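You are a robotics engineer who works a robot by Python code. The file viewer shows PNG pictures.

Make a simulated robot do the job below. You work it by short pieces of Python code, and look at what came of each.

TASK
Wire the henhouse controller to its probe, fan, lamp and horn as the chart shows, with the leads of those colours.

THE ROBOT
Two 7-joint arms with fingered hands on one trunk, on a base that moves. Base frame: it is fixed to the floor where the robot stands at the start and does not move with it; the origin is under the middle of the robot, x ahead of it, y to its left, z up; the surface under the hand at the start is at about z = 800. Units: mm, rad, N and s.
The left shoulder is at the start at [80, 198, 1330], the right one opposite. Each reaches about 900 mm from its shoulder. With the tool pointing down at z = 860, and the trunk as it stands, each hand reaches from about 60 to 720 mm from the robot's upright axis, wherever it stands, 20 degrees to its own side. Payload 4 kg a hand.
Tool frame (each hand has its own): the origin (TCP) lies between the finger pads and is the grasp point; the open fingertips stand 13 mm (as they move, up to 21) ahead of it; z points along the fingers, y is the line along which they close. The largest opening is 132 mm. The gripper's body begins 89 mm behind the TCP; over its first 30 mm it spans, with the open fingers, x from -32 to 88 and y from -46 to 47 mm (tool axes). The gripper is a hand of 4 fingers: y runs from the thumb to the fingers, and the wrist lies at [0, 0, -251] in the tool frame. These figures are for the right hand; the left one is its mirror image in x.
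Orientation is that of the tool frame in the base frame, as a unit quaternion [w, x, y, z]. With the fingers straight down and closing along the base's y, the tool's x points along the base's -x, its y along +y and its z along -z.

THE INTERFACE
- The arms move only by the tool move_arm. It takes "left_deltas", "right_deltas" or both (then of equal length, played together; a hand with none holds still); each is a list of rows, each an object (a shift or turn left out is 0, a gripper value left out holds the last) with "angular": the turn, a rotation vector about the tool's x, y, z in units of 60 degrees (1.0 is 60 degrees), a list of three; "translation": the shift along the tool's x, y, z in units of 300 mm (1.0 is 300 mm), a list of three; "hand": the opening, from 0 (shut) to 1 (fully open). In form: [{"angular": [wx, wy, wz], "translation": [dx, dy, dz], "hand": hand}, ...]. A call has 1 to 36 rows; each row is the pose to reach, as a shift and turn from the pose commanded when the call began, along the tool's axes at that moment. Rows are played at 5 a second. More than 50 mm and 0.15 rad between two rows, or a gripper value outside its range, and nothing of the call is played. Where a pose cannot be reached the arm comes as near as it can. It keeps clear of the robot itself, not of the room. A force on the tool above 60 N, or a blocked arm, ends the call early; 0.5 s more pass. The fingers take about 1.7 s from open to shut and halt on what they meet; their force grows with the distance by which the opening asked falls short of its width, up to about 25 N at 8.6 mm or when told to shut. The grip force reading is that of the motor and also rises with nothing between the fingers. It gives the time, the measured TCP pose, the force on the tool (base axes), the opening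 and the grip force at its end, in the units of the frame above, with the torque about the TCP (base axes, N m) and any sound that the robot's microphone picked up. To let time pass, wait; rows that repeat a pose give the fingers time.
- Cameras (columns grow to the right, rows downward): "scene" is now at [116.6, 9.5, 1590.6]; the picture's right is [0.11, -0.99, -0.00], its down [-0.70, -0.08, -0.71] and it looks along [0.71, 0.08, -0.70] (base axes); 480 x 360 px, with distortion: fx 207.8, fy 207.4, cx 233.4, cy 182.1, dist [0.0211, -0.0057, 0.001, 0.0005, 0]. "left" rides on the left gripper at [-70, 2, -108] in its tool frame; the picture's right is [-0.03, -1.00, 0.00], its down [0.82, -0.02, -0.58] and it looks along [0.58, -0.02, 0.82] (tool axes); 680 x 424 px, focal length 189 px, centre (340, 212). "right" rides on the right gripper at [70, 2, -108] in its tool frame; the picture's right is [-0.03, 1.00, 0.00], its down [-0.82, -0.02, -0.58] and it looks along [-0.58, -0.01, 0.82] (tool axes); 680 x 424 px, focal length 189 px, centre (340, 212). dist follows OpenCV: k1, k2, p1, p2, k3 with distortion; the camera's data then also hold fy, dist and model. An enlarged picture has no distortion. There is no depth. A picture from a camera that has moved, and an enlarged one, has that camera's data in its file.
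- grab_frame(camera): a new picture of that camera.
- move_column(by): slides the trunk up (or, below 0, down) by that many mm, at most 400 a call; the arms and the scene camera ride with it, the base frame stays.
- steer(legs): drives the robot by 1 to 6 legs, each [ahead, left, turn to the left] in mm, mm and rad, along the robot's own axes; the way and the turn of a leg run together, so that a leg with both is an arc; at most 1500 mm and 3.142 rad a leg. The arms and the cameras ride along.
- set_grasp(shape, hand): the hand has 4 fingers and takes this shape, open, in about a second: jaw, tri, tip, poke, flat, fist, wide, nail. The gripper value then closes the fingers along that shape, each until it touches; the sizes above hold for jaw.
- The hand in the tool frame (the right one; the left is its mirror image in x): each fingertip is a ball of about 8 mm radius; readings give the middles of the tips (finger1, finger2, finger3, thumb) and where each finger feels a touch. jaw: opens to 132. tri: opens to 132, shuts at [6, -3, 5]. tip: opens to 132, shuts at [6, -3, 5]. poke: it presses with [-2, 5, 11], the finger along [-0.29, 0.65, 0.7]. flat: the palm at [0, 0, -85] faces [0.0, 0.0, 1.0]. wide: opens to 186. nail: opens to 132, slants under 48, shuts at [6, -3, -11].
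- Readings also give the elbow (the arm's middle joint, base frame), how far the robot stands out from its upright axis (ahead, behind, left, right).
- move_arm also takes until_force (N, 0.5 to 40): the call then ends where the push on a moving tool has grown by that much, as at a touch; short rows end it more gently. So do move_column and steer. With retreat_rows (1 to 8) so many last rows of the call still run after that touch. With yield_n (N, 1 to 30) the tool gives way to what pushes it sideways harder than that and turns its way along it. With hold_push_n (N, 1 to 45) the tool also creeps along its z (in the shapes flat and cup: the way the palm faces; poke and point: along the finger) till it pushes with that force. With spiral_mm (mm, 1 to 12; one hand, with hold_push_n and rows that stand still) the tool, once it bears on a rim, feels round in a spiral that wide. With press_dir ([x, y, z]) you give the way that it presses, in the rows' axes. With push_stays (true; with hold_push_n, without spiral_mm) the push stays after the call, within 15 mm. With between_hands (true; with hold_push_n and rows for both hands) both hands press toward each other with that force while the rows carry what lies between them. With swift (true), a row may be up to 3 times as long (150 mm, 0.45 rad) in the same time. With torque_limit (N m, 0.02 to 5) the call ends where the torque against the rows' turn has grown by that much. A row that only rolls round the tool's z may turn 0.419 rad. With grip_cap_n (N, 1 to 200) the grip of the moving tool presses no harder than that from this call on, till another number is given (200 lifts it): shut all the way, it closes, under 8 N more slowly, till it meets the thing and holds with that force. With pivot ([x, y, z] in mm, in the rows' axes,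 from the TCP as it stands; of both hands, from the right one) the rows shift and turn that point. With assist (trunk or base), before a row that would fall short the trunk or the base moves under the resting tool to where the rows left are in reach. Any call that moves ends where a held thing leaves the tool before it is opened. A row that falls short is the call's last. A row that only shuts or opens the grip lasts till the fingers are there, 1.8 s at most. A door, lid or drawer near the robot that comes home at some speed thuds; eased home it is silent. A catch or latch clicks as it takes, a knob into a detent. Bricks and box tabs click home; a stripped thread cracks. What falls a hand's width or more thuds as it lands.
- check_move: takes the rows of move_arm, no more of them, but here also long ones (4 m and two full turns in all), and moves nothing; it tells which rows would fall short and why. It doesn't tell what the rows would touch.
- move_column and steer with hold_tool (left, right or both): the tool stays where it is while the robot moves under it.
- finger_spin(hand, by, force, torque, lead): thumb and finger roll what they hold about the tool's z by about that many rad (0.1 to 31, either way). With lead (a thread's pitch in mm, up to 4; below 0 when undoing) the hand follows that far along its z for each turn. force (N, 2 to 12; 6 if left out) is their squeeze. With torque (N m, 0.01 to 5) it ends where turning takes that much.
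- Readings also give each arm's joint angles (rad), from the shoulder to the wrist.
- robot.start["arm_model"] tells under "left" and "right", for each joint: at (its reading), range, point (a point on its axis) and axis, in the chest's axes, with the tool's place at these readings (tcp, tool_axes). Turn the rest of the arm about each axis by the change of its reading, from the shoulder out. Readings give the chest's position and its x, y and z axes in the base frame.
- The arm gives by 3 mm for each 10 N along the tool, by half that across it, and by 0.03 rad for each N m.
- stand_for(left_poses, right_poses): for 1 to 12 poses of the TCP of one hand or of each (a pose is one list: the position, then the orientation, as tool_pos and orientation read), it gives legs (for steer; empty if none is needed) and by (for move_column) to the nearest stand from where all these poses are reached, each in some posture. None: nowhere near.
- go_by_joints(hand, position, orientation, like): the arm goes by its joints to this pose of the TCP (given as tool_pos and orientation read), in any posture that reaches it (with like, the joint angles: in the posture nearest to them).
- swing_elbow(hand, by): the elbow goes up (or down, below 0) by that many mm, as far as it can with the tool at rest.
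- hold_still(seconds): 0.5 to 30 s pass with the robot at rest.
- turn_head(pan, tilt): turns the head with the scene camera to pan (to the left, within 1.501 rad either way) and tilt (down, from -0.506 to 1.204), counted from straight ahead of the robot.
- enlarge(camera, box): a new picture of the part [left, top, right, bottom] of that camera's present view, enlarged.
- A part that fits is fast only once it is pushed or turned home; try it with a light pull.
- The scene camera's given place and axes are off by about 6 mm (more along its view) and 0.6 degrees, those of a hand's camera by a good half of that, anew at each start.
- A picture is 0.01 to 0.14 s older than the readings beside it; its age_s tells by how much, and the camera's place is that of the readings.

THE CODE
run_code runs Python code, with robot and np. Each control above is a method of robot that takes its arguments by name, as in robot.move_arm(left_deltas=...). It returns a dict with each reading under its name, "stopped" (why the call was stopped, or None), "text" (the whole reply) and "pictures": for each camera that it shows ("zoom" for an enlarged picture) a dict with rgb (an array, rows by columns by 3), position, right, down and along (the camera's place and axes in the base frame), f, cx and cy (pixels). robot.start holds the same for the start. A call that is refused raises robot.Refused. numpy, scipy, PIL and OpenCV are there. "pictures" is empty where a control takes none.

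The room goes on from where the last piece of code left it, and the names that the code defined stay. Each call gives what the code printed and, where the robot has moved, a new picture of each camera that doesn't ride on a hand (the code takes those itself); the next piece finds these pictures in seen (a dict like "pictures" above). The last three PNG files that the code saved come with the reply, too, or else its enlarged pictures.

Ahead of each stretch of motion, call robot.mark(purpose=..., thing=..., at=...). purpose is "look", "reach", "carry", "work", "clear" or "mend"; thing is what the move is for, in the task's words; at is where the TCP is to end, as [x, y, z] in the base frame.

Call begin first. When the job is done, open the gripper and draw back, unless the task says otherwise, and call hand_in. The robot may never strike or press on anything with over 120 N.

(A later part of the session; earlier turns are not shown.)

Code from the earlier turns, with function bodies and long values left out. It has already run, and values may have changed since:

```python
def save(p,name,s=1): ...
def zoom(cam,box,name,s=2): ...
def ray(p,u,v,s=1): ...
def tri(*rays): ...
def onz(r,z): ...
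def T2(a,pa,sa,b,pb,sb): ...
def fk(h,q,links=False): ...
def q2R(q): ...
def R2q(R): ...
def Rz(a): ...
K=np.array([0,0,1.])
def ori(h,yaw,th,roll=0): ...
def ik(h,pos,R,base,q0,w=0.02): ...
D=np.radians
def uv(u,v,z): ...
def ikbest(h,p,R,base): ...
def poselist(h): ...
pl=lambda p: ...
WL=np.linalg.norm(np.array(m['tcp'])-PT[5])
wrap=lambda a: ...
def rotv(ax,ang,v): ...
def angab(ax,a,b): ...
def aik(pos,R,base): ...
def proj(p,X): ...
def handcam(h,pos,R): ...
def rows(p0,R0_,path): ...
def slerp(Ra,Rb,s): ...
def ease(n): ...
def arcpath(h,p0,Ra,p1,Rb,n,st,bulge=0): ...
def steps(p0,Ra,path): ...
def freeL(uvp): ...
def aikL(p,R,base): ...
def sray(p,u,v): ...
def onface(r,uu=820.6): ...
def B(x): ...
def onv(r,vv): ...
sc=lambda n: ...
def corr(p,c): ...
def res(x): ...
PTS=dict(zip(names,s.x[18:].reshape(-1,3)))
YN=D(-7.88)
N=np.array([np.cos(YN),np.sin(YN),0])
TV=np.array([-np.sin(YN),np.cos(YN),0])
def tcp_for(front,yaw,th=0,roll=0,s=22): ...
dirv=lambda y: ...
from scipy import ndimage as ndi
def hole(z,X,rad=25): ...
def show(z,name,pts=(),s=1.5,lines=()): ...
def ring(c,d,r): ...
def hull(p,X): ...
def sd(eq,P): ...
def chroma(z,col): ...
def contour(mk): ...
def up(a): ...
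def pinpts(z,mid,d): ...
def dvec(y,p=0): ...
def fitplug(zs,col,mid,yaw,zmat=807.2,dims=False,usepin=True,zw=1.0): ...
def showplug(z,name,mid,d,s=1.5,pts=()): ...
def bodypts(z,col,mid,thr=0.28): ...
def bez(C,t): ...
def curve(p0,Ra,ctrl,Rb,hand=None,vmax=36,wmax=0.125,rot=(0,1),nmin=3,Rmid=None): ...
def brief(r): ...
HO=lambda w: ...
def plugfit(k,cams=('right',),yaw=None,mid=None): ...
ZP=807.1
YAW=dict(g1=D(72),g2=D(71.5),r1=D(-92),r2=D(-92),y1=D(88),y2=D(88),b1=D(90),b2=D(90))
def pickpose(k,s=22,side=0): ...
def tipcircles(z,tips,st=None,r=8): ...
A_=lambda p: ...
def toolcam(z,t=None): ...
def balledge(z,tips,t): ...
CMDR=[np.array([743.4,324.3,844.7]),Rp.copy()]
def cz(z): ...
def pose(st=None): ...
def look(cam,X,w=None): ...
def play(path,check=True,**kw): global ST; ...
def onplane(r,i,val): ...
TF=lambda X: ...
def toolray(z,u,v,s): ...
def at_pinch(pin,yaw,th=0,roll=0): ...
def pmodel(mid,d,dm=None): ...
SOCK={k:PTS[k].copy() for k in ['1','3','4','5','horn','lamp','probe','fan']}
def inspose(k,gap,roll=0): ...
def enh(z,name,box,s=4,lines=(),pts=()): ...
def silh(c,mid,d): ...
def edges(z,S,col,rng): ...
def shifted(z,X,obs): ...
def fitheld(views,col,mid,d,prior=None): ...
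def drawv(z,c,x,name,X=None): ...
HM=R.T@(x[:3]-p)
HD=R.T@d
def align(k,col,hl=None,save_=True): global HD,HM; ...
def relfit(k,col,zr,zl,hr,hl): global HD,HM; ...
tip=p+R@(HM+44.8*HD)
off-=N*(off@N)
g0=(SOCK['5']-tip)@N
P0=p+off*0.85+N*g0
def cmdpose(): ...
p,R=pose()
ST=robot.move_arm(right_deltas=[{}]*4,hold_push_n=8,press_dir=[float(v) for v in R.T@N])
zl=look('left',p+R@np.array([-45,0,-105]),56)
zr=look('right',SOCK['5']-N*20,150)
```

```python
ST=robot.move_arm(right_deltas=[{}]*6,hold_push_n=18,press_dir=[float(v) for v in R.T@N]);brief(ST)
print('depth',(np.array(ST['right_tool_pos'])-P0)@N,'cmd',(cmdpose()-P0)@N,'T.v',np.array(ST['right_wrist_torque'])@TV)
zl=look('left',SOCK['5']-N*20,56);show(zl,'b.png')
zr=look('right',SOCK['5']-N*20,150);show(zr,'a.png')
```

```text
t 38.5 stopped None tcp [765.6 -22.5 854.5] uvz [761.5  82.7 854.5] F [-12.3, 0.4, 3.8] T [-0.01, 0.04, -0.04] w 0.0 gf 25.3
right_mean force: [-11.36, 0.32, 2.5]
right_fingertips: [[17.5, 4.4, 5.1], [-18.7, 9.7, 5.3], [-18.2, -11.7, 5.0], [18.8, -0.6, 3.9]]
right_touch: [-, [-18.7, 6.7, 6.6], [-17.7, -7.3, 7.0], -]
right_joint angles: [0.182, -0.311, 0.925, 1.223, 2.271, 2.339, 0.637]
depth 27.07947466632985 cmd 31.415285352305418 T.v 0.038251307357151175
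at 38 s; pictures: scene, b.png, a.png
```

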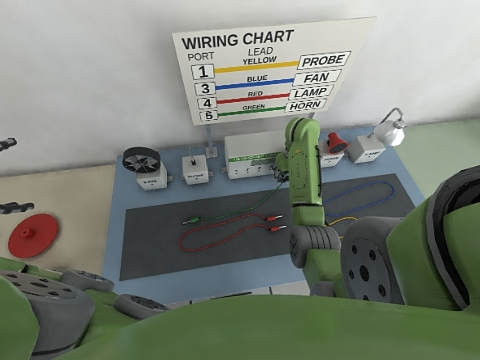

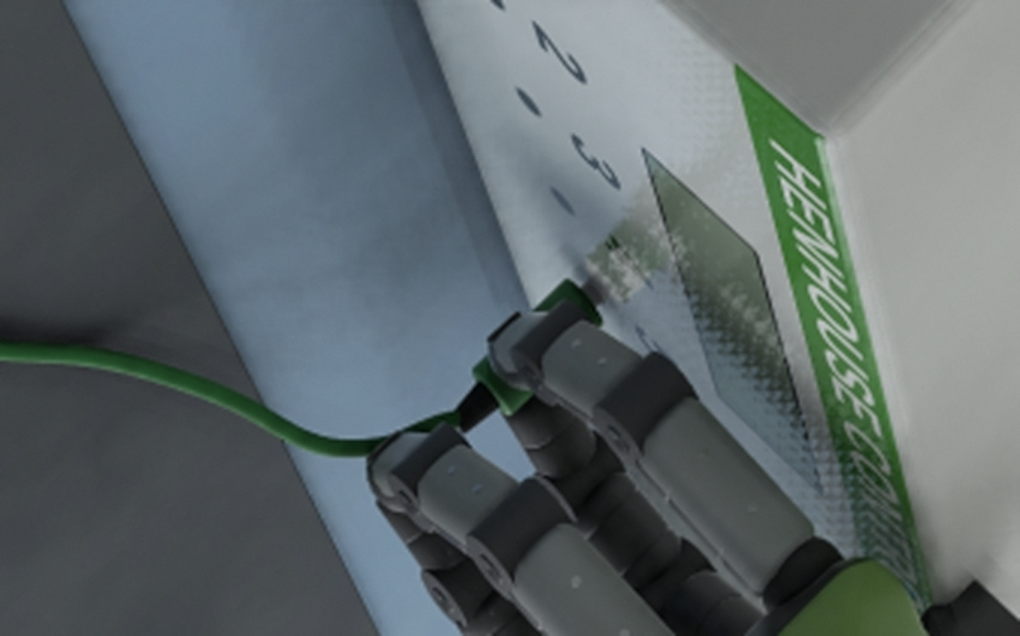

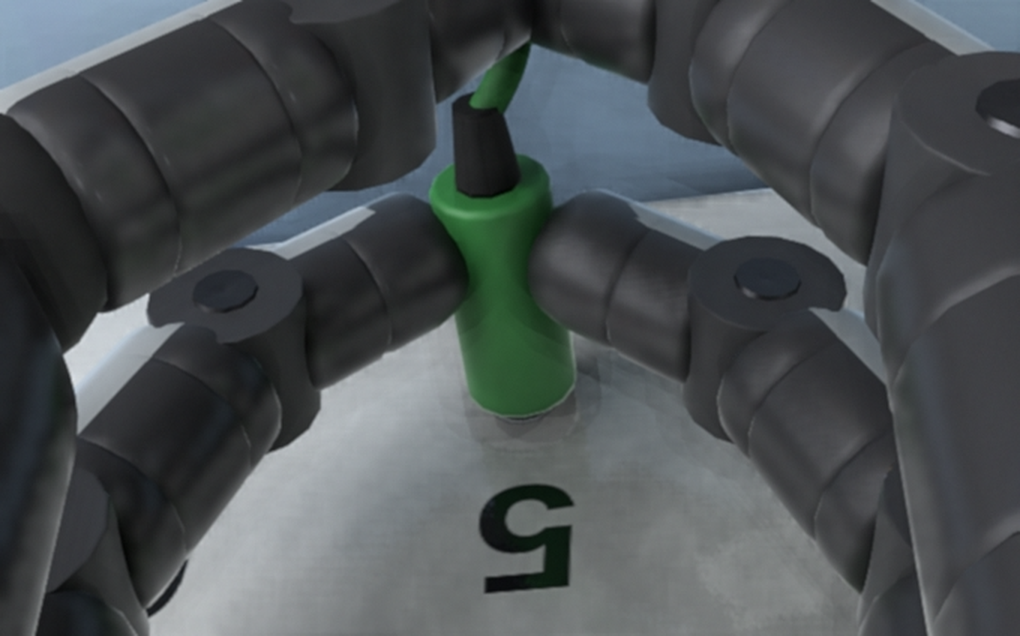

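```python
ST=robot.move_arm(right_deltas=[{}]*6,hold_push_n=22,press_dir=[float(v) for v in R.T@N]);brief(ST)
cd=(cmdpose()-P0)@N
print('depth',(np.array(ST['right_tool_pos'])-P0)@N,'cmd',cd,'T.v',np.array(ST['right_wrist_torque'])@TV,cmdpose()-P0-N*cd)
zl=look('left',SOCK['5']-N*20,56);show(zl,'b.png')
zr=look('right',SOCK['5']-N*20,150);show(zr,'a.png')
```

```text
t 39.8 stopped None tcp [769.8 -24.2 854.4] uvz [765.8  81.6 854.4] F [-18.9, 1.9, 3.9] T [0.02, 0.03, -0.09] w 0.0 gf 25.0
right_mean force: [-14.51, 0.92, 3.31]
right_fingertips: [[17.5, 4.4, 5.1], [-18.7, 9.7, 5.3], [-18.2, -11.7, 5.0], [18.8, -0.6, 3.9]]
right_touch: [-, [-18.5, 5.2, 7.3], [-18.0, -8.6, 7.1], -]
right_joint angles: [0.178, -0.286, 0.916, 1.203, 2.271, 2.339, 0.641]
heard: snap
depth 31.472883596597406 cmd 38.73392514259597 T.v 0.03245869709553087 [0.05 0.39 0.43]
at 40 s; pictures: scene, b.png, a.png
```

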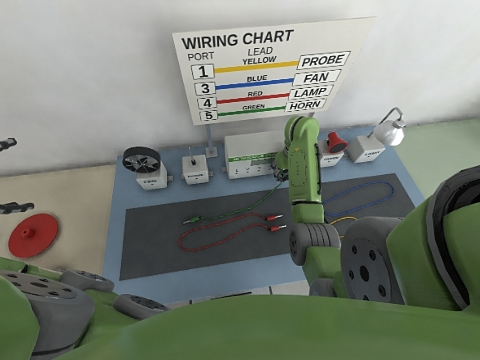

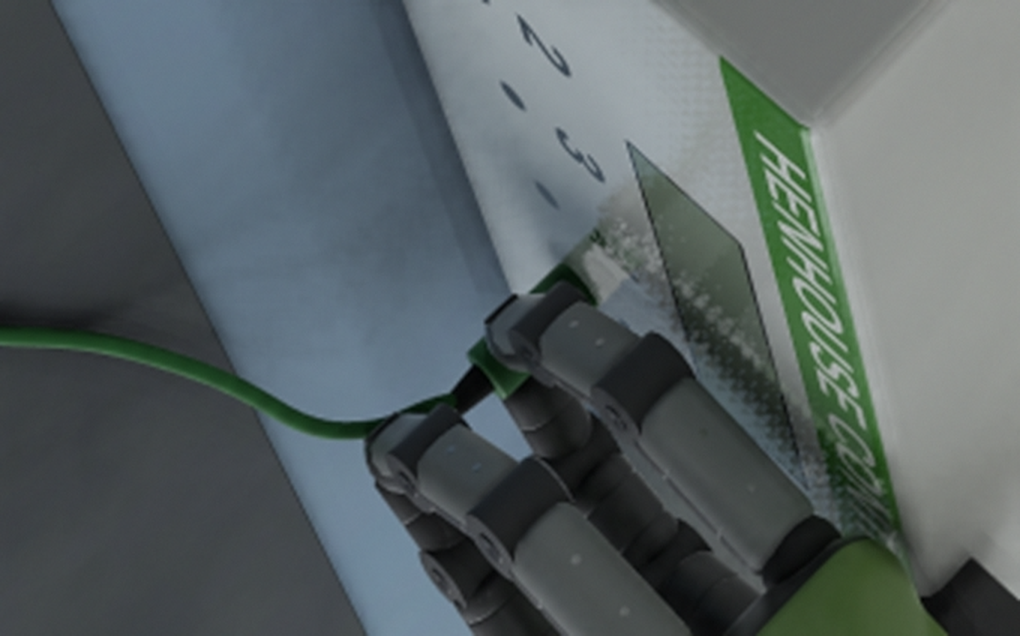

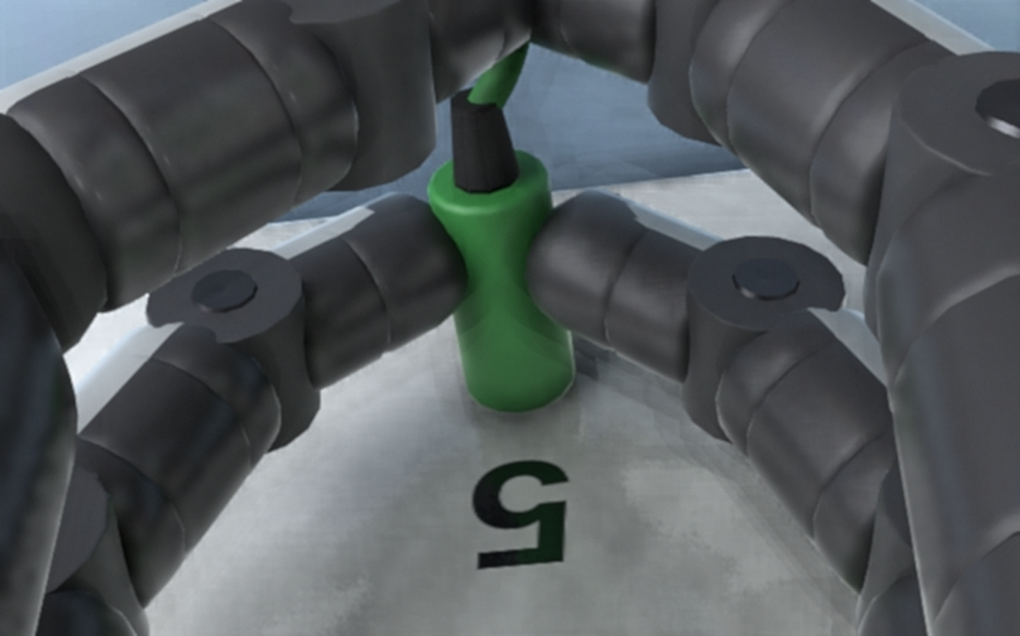

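```python
CMDR[0]=P0+N*cd+np.array([0,0.2,0.2]);p,R=pose()
robot.mark(purpose='work',thing='green plug in port 5, light pull',at=(P0+N*29.5).tolist())
play([(p-N*s_,R,None) for s_ in (4,7.5,9.3,9.3,9.3)],check=False)
print('depth',(np.array(ST['right_tool_pos'])-P0)@N)
zl=look('left',SOCK['5']-N*20,56);show(zl,'b.png')
z=look('scene',PTS['g1mid']-TV*30,110);show(z,'c.png',[PTS['g1mid']],2)
```

```text
t 40.9 stopped None tcp [768.4 -23.9 853.6] uvz [764.4  81.7 853.6] F [-1.6, 0.4, 1.0] T [-0.02, -0.04, 0.05] w 0.0 gf 25.0
right_mean force: [-3.43, 0.29, 1.16]
right_fingertips: [[17.5, 4.4, 5.1], [-18.7, 9.7, 5.3], [-18.2, -11.7, 5.0], [18.8, -0.6, 3.9]]
right_touch: [-, [-18.7, 5.9, 7.1], [-17.9, -7.5, 7.0], -]
right_joint angles: [0.182, -0.309, 0.925, 1.227, 2.272, 2.337, 0.635]
meas-cmd [0.67 0.17 0.  ] [0.14 0.21 0.31]
depth 30.044973629079543
at 41 s; pictures: scene, b.png, c.png
```

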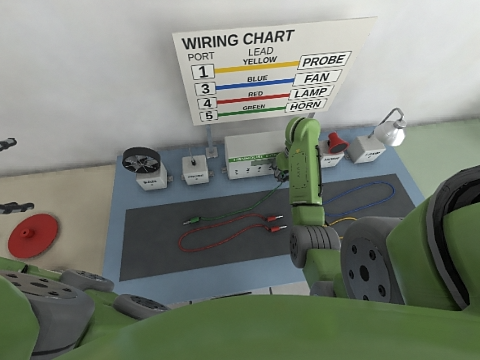

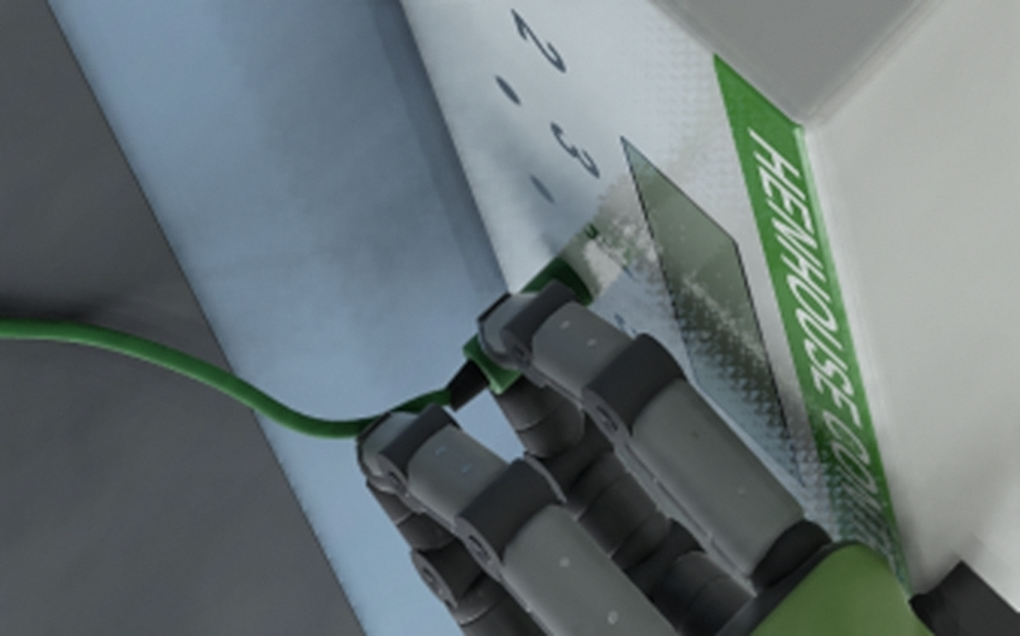

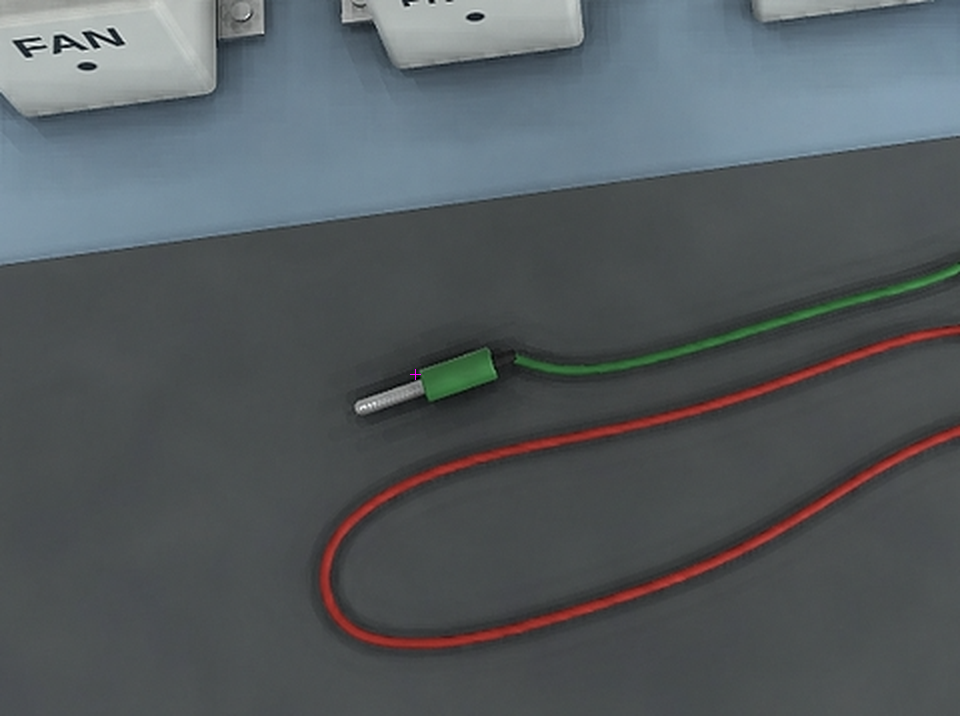

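```python
p,R=pose()
play([(p-N*2.2,R,None)]*3,check=False)
print('depth',(np.array(ST['right_tool_pos'])-P0)@N)
m0=onz(ray(cz(z),459,374,2),ZP);t0=onz(ray(cz(z),357,409,2),ZP);y_=np.arctan2(*(t0-m0)[[1,0]]);print(m0,np.degrees(y_))
x=plugfit('g1',('scene',),yaw=y_,mid=m0)
def cordlat(z,k,col,back=(43,),zc=802.5):
    # lateral place (left +) of cord-coloured pixels at given distances behind the plug's middle
    d=dvec(YAW[k]);l=np.cross(K,d);c=cz(z);C=ndi.gaussian_filter(chroma(z,col),.7);out=[]
    for b in back:
        ys=np.arange(-45,45,.5);X=PTS[k+'mid']-d*b+np.outer(ys,l);X[:,2]=zc;q=proj(c,X)-.5
        a=ndi.map_coordinates(C,[q[:,1],q[:,0]],order=1);pk=[float(ys[i]) for i in range(1,len(a)-1) if a[i]>=a[max(0,i-6):i+7].max() and a[i]>20];out.append((b,pk))
    return out
print(cordlat(look('scene',PTS['g1mid']),'g1','g',(30,36,43,50)))
```

```text
t 41.6 stopped None tcp [768.  -24.  853.7] uvz [764.   81.5 853.7] F [2.2, 0.6, 0.8] T [0.03, -0.02, -0.02] w 0.0 gf 25.1
right_mean force: [2.15, 0.41, 0.57]
right_fingertips: [[17.5, 4.4, 5.1], [-18.7, 9.7, 5.3], [-18.2, -11.7, 5.0], [18.8, -0.6, 3.9]]
right_touch: [-, [-19.5, 5.4, 7.4], [-18.1, -6.5, 6.9], -]
right_joint angles: [0.183, -0.318, 0.927, 1.234, 2.272, 2.335, 0.635]
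meas-cmd [ 2.45 -0.23  0.1 ] [ 0.23 -0.03  0.19]
depth 29.662460555508055
[708.09 342.92 807.1 ] 93.62047613305619
g1 [707.88 342.97 807.1 ] [-0.21  0.05  0.  ] yaw 93.42238036231005
[(30, [4.0]), (36, [8.0]), (43, [12.0]), (50, [14.5])]
at 42 s; pictures: scene, fit_scene.png
```

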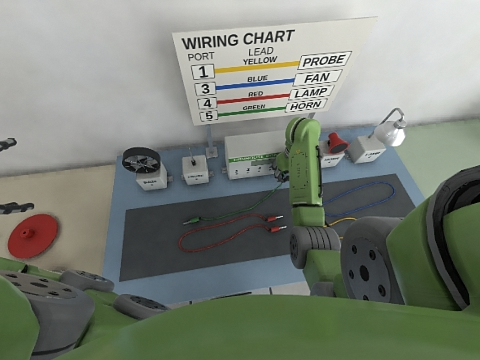

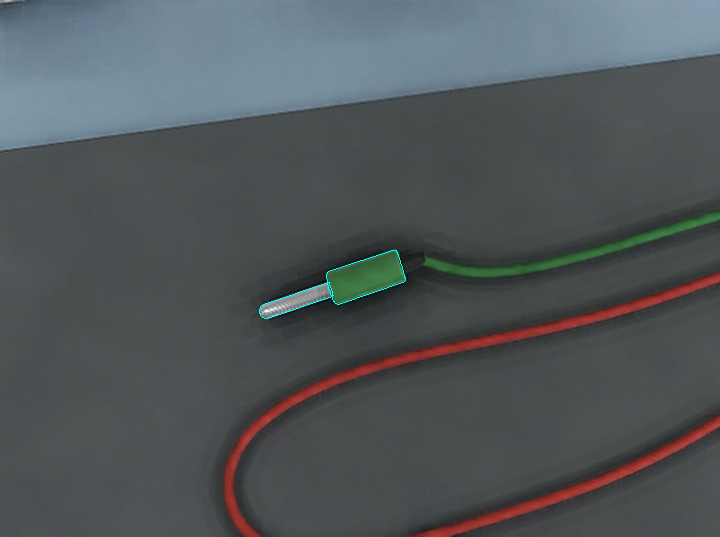

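```python
FACE=804.0;ZPR=805.7;ZT=815.6
def release(w,extra=1.5):
    p,R=pose();robot.mark(purpose='clear',thing=REL,at=(p-N*12+K*40).tolist())
    play([(p+N*extra,R,HO(w)),(p+N*extra,R,HO(w)),(p-N*3+K*14,R,HO(w))],check=False)
def pickpose(k,back=9.3,side=0,dyaw=0):
    d=dvec(YAW[k]);pin=PTS[k+'mid']-back*d+side*np.cross(K,d);p,R=at_pinch(pin,YAW[k]+dyaw);p[2]=ZT;return p,R
def rfit(k):
    z=look('right',PTS[k+'mid']+dvec(YAW[k])*3,150);m=PTS[k+'mid'].copy();m[2]=ZPR
    x=fitplug([z],k[0],m,YAW[k],zmat=ZPR,zw=5);x=fitplug([z],k[0],x[:3],x[3],zmat=ZPR,zw=5)
    print(k,x[:3],'moved',x[:3]-PTS[k+'mid'],'yaw',np.degrees(x[3]));PTS[k+'mid']=x[:3];YAW[k]=x[3]
    print('cord',cordlat(z,k,k[0],(32,38,45,52),ZPR-4.7));showplug(z,'a.png',x[:3],dvec(x[3]));return z
p,R=pose();pp,Rp=pickpose('g1',side=3.5)
robot.mark(purpose='clear',thing='green plug in port 5',at=(p-N*20+K*45).tolist())
p1=p+N*1.5
pre=[(p1,R,HO(26)),(p1,R,HO(26))]
path=curve(p1,R,[p1+K*70-N*5,p1+K*90-N*80,pp+K*120,pp+K*30],Rp,HO(26),rot=(0.25,.9))
play(pre+path[:3])
robot.mark(purpose='reach',thing='green lead, second plug',at=pp.tolist())
play(path[3:])
z=rfit('g1')
zl=look('left',SOCK['5']-N*20,70);show(zl,'b.png')
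```

```text
t 43.1 stopped None tcp [744.3   0.  909.5] uvz [737.3 102.  909.5] F [0.3, -0.3, -0.3] T [0.02, 0.03, 0.03] w 28.2 gf 0.0
right_fingertips: [[17.4, 22.4, 4.7], [-17.9, 22.0, 4.4], [-17.6, -22.2, 5.1], [20.0, -22.0, 4.5]]
right_joint angles: [0.134, -0.497, 1.159, 1.302, 2.101, 2.562, 0.496]
meas-cmd [0.35 2.12 2.24] [ 0.42 -0.39  0.1 ]
t 46.8 stopped None tcp [708.5 315.  843.9] uvz [658.6 409.2 843.9] F [-0.3, 0.2, -0.2] T [0.0, -0.01, 0.01] w 28.1 gf 0.1
right_fingertips: [[17.4, 22.4, 4.7], [-17.9, 22.0, 4.4], [-17.6, -22.2, 5.1], [20.0, -22.0, 4.5]]
right_joint angles: [-0.768, -0.393, 1.066, 1.087, 2.365, 2.203, -0.197]
meas-cmd [ 2.48 -0.51 -1.7 ] [-0.33  0.15  0.02]
g1 [703.79 347.26 805.7 ] moved [-4.09  4.29 -1.4 ] yaw 94.86289248905554
cord [(32, [8.0]), (38, [11.5]), (45, []), (52, [])]
at 47 s; pictures: scene, a.png, b.png
```

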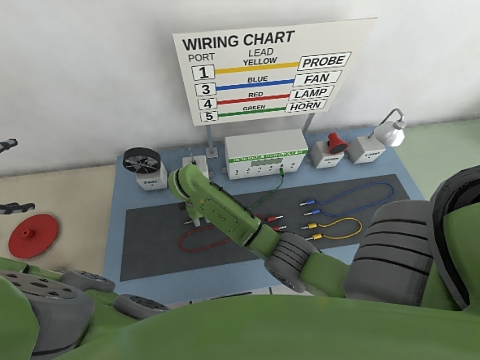

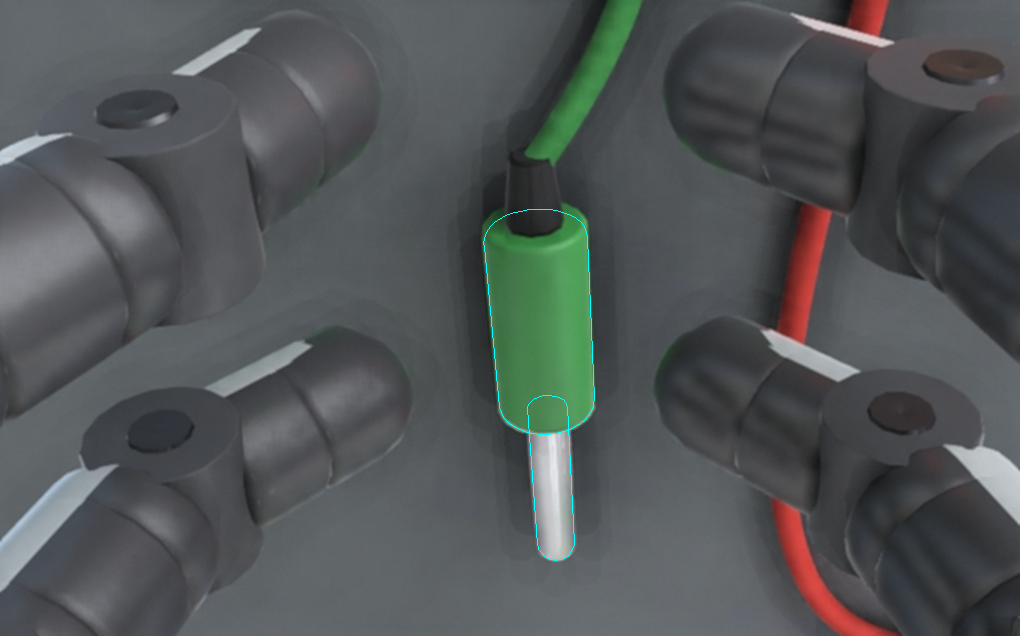

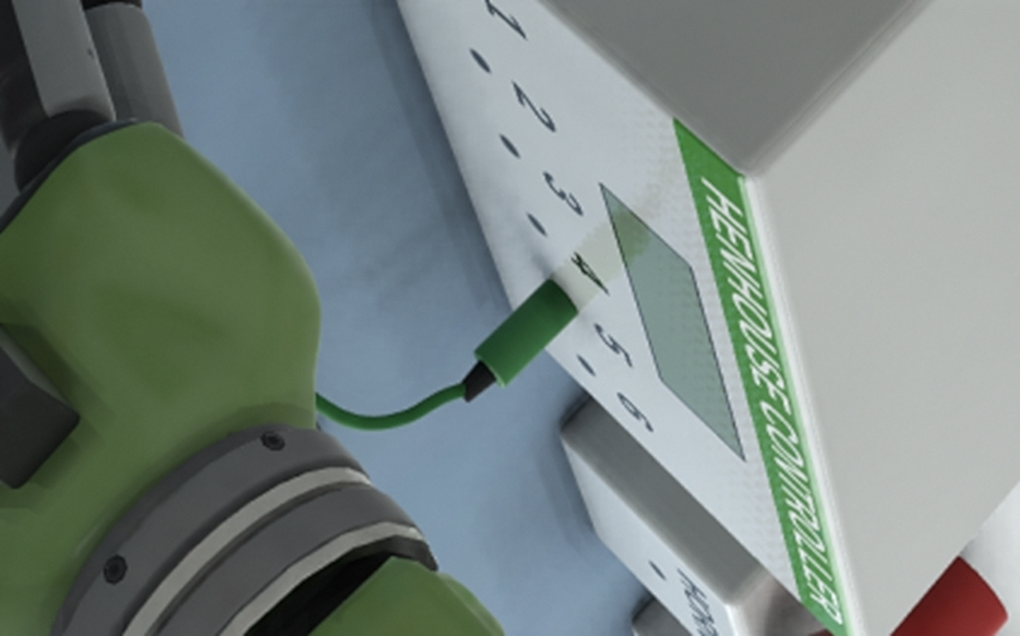

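```python
def descend(k,**kw):
    pp,Rp=pickpose(k,**kw);p,R=pose();h=p[2]-pp[2]
    path=[(pp+K*(h*.62)+(p-pp)*[.25,.25,0],slerp(R,Rp,.75),None),(pp+K*h*.3,Rp,None),(pp+K*3,Rp,None),(pp,Rp,None)]
    play(path)
    p,R=pose();z=look('right',p+R@np.array([-14,0,8]),170);m=PTS[k+'mid']
    x=fitplug([z],k[0],m,YAW[k],zmat=p[2]-10,zw=5);print('plug in tool',R.T@(x[:3]-p),'rel yaw',np.degrees(wrap(x[3]-np.arctan2(-R[1,0],-R[0,0]))))
    showplug(z,'a.png',x[:3],dvec(x[3]));return x
x=descend('g1',side=4)
```

```text
t 47.9 stopped None tcp [704.7 321.1 816.5] uvz [654.  414.7 816.5] F [0.4, -1.8, 2.9] T [0.02, 0.02, 0.0] w 28.0 gf 0.1
right_fingertips: [[17.4, 22.4, 4.7], [-17.9, 22.0, 4.4], [-17.6, -22.2, 5.1], [19.4, -21.6, 5.6]]
right_touch: [-, [-19.2, 20.9, 13.6], [-20.8, -21.1, 13.6], [15.1, -23.6, 13.9]]
right_joint angles: [-0.785, -0.363, 0.981, 1.084, 2.421, 2.101, -0.143]
meas-cmd [2.58 1.38 0.9 ] [0.07 0.25 0.24]
plug in tool [-25.7   -3.73  10.  ] rel yaw 0.07257537897278406
at 48 s; pictures: scene, a.png
```

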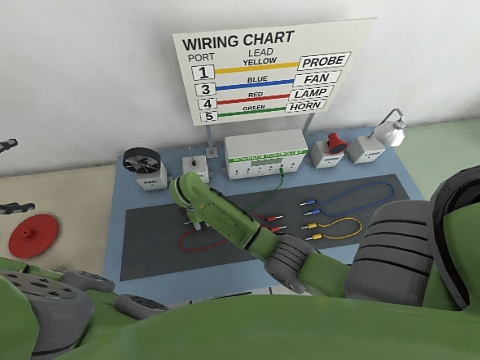

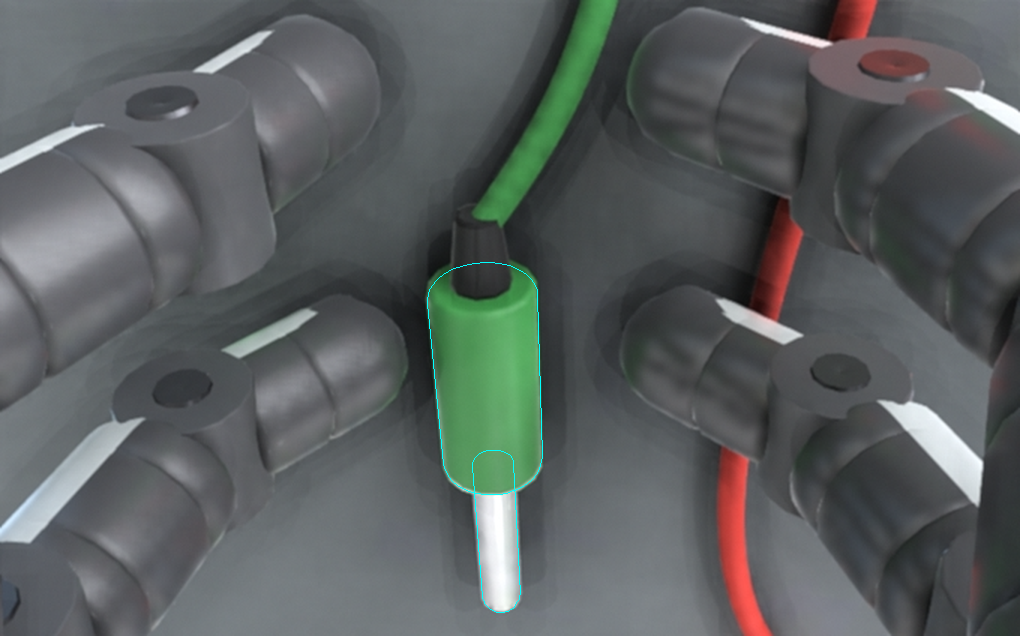

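```python
def grip(k,dest,back=0.0):
    global HM,HD
    p,R=pose();q=p+R[:,0]*back
    play([(q,R,0.0),(q,R,0.0)],check=False)
    if ST['stopped']: CMDR[0]=cmdpose()
    p,R=pose();robot.mark(purpose='carry',thing=dest[0],at=[float(v) for v in dest[1]])
def held(k,yaw0=0):
    global HM,HD
    p,R=pose();z=look('right',p+R@np.array([-32,0,8]),150);y=np.arctan2(-R[1,0],-R[0,0])
    x=fitplug([z],k[0],p+R@np.array([-26.5,0,11]),y+yaw0,zmat=p[2]-12,zw=5)
    x=fitheld([(z,cz(z))],k[0],x[:3],dvec(x[3]),prior=lambda x:np.repeat([(x[2]-(p[2]-12.3))*.5,x[4]*30],30))
    HM=R.T@(x[:3]-p);HD=R.T@dvec(*x[3:]);print('held',HM,'rel yaw %.1f pitch %.1f'%(np.degrees(np.arctan2(HD[1],-HD[0])),np.degrees(x[4])))
    showplug(z,'a.png',x[:3],dvec(*x[3:]));return z
grip('g1',('green lead, second plug to the horn',SOCK['horn']-N*75+K*12),back=0.8)
z=held('g1')
```

```text
t 48.8 stopped None tcp [704.5 320.8 816.7] uvz [653.9 414.4 816.7] F [-0.2, -0.9, 4.2] T [0.13, 0.06, -0.02] w 13.4 gf 0.0
right_fingertips: [[18.2, 14.9, 4.9], [-18.4, 15.1, 4.8], [-18.0, -16.2, 4.6], [19.6, -12.7, 4.9]]
right_touch: [-, [-19.2, 13.2, 13.6], [-19.2, -13.6, 13.5], -]
right_joint angles: [-0.784, -0.368, 0.981, 1.089, 2.424, 2.1, -0.141]
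meas-cmd [2.31 1.88 1.1 ] [0.24 0.09 0.24]
fit med 0.66 [166]
held [-24.53   0.55  10.16] rel yaw 12.6 pitch 0.3
at 50 s; pictures: scene, a.png
```

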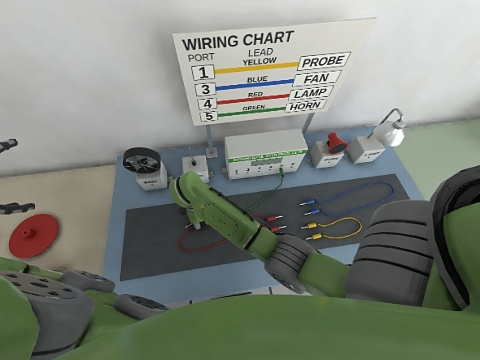

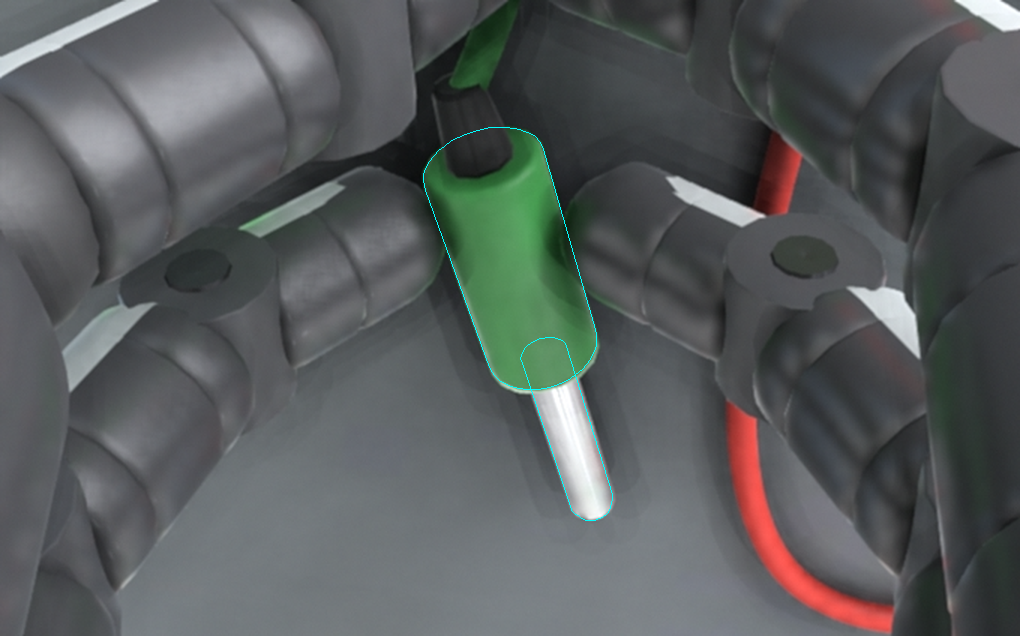

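```python
p,R=pose()
play([(p,R,0.0),(p,R,0.0)],check=False)
z=held('g1',D(12))
```

```text
t 51.0 stopped None tcp [702.2 319.1 817.1] uvz [651.8 412.4 817.1] F [-3.6, -0.1, 7.0] T [-0.12, 0.13, -0.04] w 0.0 gf 24.9
right_mean force: [-4.57, -0.58, 7.6]
right_fingertips: [[18.1, 8.5, 6.4], [-18.2, 10.4, 3.8], [-18.0, -11.0, 4.2], [19.2, 2.0, 4.2]]
right_touch: [-, [-18.8, 5.7, 5.8], [-18.3, -7.1, 4.8], -]
right_joint angles: [-0.785, -0.368, 0.986, 1.084, 2.416, 2.112, -0.145]
meas-cmd [0.01 0.18 1.5 ] [-0.34  0.31  0.4 ]
fit med 0.66 [158]
held [-24.98   0.76  10.45] rel yaw 9.0 pitch 0.2
at 51 s; pictures: scene, a.png
```

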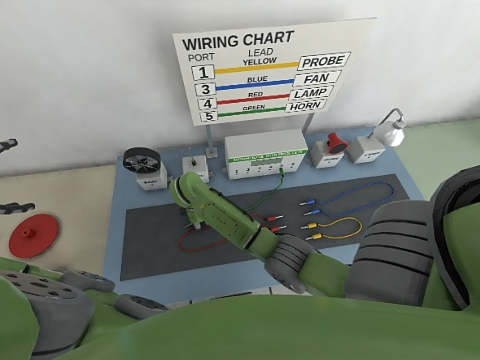

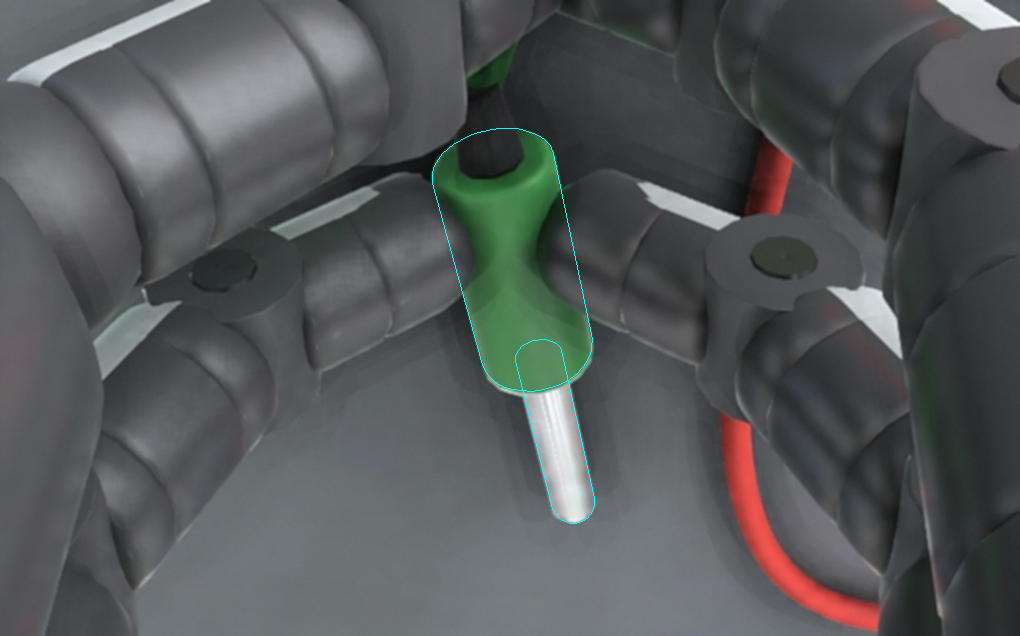

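```python
for k,dv in {'1':5.5,'3':5,'4':5,'5':4.8,'horn':3.5,'lamp':3,'probe':6.5,'fan':7.5}.items(): SOCK[k]=uv(PTS[k]@N-3.5,PTS[k]@TV+dv,843.0)
p,R=pose();pq,Rq=inspose('horn',10,roll=D(20));print(B(pq),B(pq-WL*Rq[:,2]))
path=curve(p,R,[p+K*90,uv(660,300,930),uv(670,-60,930),pq-N*60+K*20,pq],Rq,None,rot=(0.12,.8));print(len(path),steps(p,R,path))
print([B(q+Rr@(HM+HD*45)).round().tolist() for q,Rr,_ in path])
play(path)
p,R=pose();zr,zl=align('horn','g');showplug(zr,'a.png',p+R@HM,R@HD,pts=[SOCK['horn']]);showplug(zl,'b.png',p+R@HM,R@HD,pts=[SOCK['horn']])
```

```text
[ 724.4 -124.1  853.8] [ 724.4 -210.1 1090. ]
22 (np.float64(33.5927509922375), 0.13491122146332835)
[[629.0, 476.0, 823.0], [630.0, 467.0, 842.0], [634.0, 451.0, 860.0], [641.0, 432.0, 873.0], [649.0, 409.0, 883.0], [658.0, 384.0, 890.0], [667.0, 355.0, 897.0], [677.0, 323.0, 902.0], [687.0, 289.0, 905.0], [696.0, 252.0, 907.0], [705.0, 214.0, 907.0], [714.0, 174.0, 907.0], [722.0, 134.0, 905.0], [728.0, 94.0, 902.0], [734.0, 54.0, 898.0], [740.0, 16.0, 893.0], [744.0, -21.0, 887.0], [749.0, -56.0, 879.0], [755.0, -88.0, 870.0], [764.0, -108.0, 860.0], [778.0, -121.0, 850.0], [794.0, -124.0, 843.0]]
right hand would fall short: row 11, 12, 13, 14, 15, 16, 17, 18, 19, 20, 21, 22 (row 11: the arm would meet the robot's body; short by 4.0 mm and 0.017 rad; another posture of the arm reaches the last pose; with assist the robot looks for a place from which the rows are in reach)
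right fingertips at the last pose, as now bent (base frame): [[686.0, -208.0, 852.0], [721.0, -216.0, 853.0], [715.0, -235.0, 846.0], [683.0, -213.0, 852.0]]
Traceback (most recent call last):
  File "code60", line 5, in <module>
    play(path)
    ~~~~^^^^^^
  File "code31", line 38, in play
    if 'fall short' in ck: print(ck);raise RuntimeError('short')
                                     ^^^^^^^^^^^^^^^^^^^^^^^^^^^
RuntimeError: short
at 51 s; pictures: scene
```

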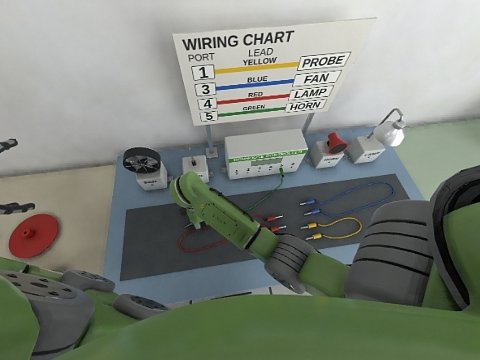

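```python
def tryplay(cands,**kw):
    for i,path in enumerate(cands):
        ck=robot.check_move(right_deltas=rows(*pose(),path))['text']
        if 'fall short' not in ck:
            print('candidate',i,len(path),steps(*pose(),path));return path
        print(i,ck.split('\n')[0][:260])
    raise RuntimeError('none')
Rm=ori('right',D(15),0)
c=[curve(p,R,[p+K*80,uv(u1,300,z1),uv(u1+10,-20,z1),pq-N*45+K*20,pq],Rq,None,rot=(0.1,.9),Rmid=rm) for u1,z1,rm in [(700,920,Rm),(720,915,Rm),(735,910,Rm)]]
path=tryplay(c)
print([B(q+Rr@(HM+HD*45)).round().tolist() for q,Rr,_ in path])
```

```text
candidate 0 27 (np.float64(27.82675942931908), 0.13850165648054763)
[[630.0, 476.0, 823.0], [633.0, 466.0, 841.0], [642.0, 455.0, 852.0], [652.0, 442.0, 861.0], [663.0, 425.0, 868.0], [674.0, 406.0, 875.0], [686.0, 383.0, 880.0], [698.0, 358.0, 884.0], [709.0, 331.0, 887.0], [720.0, 301.0, 890.0], [730.0, 269.0, 892.0], [740.0, 235.0, 893.0], [748.0, 200.0, 893.0], [754.0, 166.0, 893.0], [757.0, 135.0, 893.0], [760.0, 105.0, 892.0], [762.0, 75.0, 890.0], [764.0, 46.0, 888.0], [766.0, 19.0, 885.0], [767.0, -7.0, 882.0], [768.0, -31.0, 878.0], [770.0, -53.0, 874.0], [771.0, -72.0, 869.0], [773.0, -89.0, 864.0], [776.0, -104.0, 859.0], [781.0, -117.0, 852.0], [794.0, -124.0, 843.0]]
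at 51 s; pictures: scene
```

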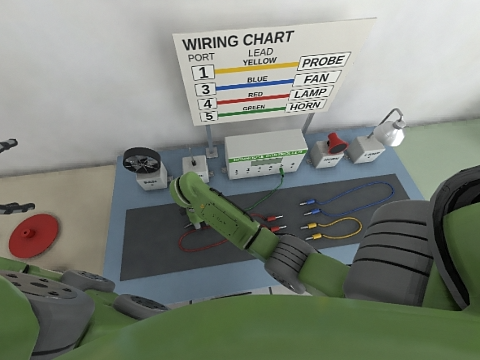

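```python
play(path,check=False)
p,R=pose();zr,zl=align('horn','g');showplug(zr,'a.png',p+R@HM,R@HD,pts=[SOCK['horn']]);showplug(zl,'b.png',p+R@HM,R@HD,pts=[SOCK['horn']])
```

```text
t 57.8 stopped None tcp [ 700.4 -222.4  852.7] uvz [ 724.3 -124.3  852.7] F [-0.1, 0.9, 0.3] T [-0.01, 0.0, 0.01] w 0.0 gf 25.0
right_fingertips: [[18.3, 5.9, 6.5], [-18.8, 5.6, 1.7], [-17.7, -5.1, 1.9], [19.6, -0.3, 3.3]]
right_joint angles: [0.829, 0.152, 0.75, 0.775, 2.419, 2.491, -0.012]
meas-cmd [-0.18 -0.13 -1.08] [-0.18 -0.14 -0.18]
holes [362.93 302.98] None
at 58 s; pictures: scene, a.png, b.png
```

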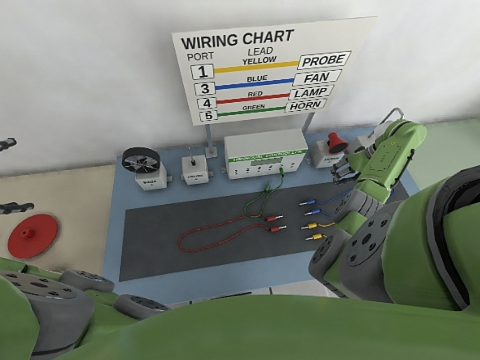

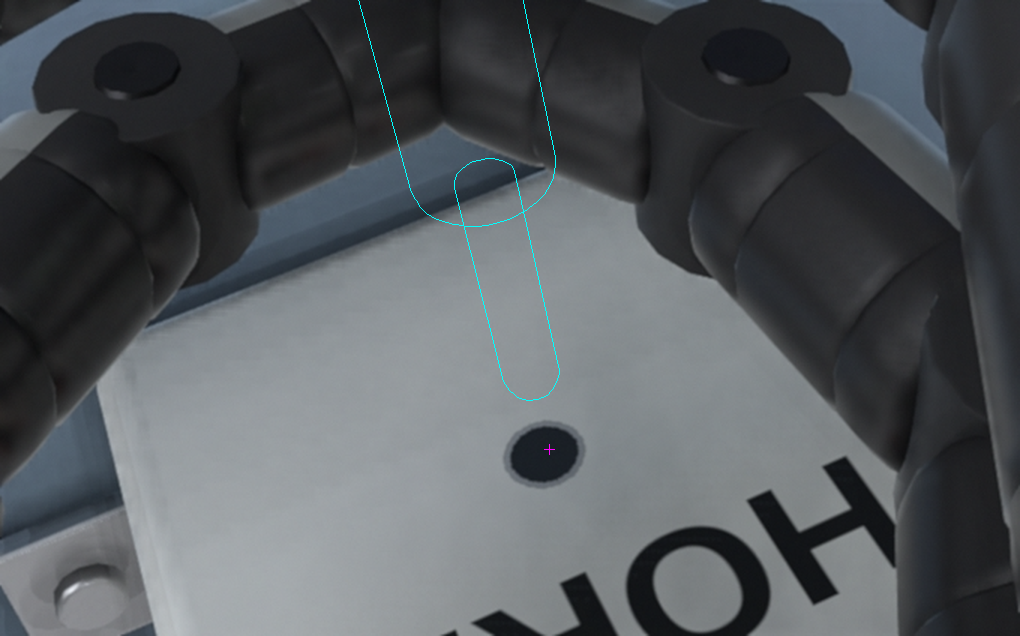

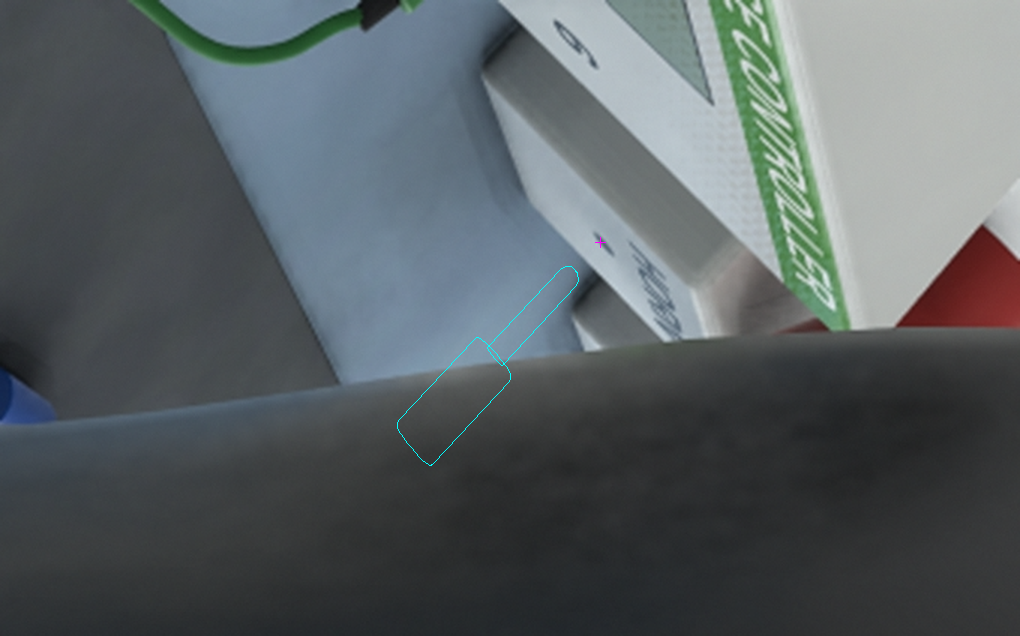

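```python
z=look('scene',uv(690,130,807),90);show(z,'a.png',[],2)
zl=look('left',uv(710,150,807),114);show(zl,'b.png')
print(ST['text'])
```

```text
t: 57.8
left_tool_pos: [804.0, 681.2, 1150.4]
left_orientation: [0.236, -0.54, 0.749, -0.303]
left_ft_force: [-0.8, 0.0, 0.5]
left_wrist_torque: [-0.01, 0.0, 0.0]
left_width: 131.9
left_gripper_force: 0.0
left_shape: jaw
left_fingertips: [[-18.0, 73.7, 5.5], [18.0, 73.8, 4.9], [18.0, -74.0, 5.1], [-17.7, -74.2, 4.6]]
left_joint angles: [1.094, -0.368, 1.272, 1.607, 2.808, 2.737, -1.887]
left_elbow: [511.5, 561.5, 1102.3]
right_tool_pos: [700.4, -222.4, 852.7]
right_orientation: [0.0, 0.143, 0.974, 0.175]
right_ft_force: [-0.1, 0.9, 0.3]
right_wrist_torque: [-0.01, 0.0, 0.01]
right_width: 0.0
right_gripper_force: 25.0
right_shape: tip
right_fingertips: [[18.3, 5.9, 6.5], [-18.8, 5.6, 1.7], [-17.7, -5.1, 1.9], [19.6, -0.3, 3.3]]
right_joint angles: [0.829, 0.152, 0.75, 0.775, 2.419, 2.491, -0.012]
right_elbow: [509.3, -56.9, 1093.7]
right joints allow a turn about the tool's z of: [3.142, -3.142]
trunk travel left (down, up): [-745.0, 95.0]
robot x, y, heading: [352.5, 297.8, -0.131]
stands out: [467.0, 275.0, 547.0, 611.0]
chest position: [354.8, 296.6, 1335.6]
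chest axes: [[0.9917, -0.1287, -0.0015], [0.1287, 0.9917, 0.0005], [0.0015, -0.0007, 1.0]]
head pan, tilt: [-0.148, 1.098]
at 58 s; pictures: a.png, b.png
```

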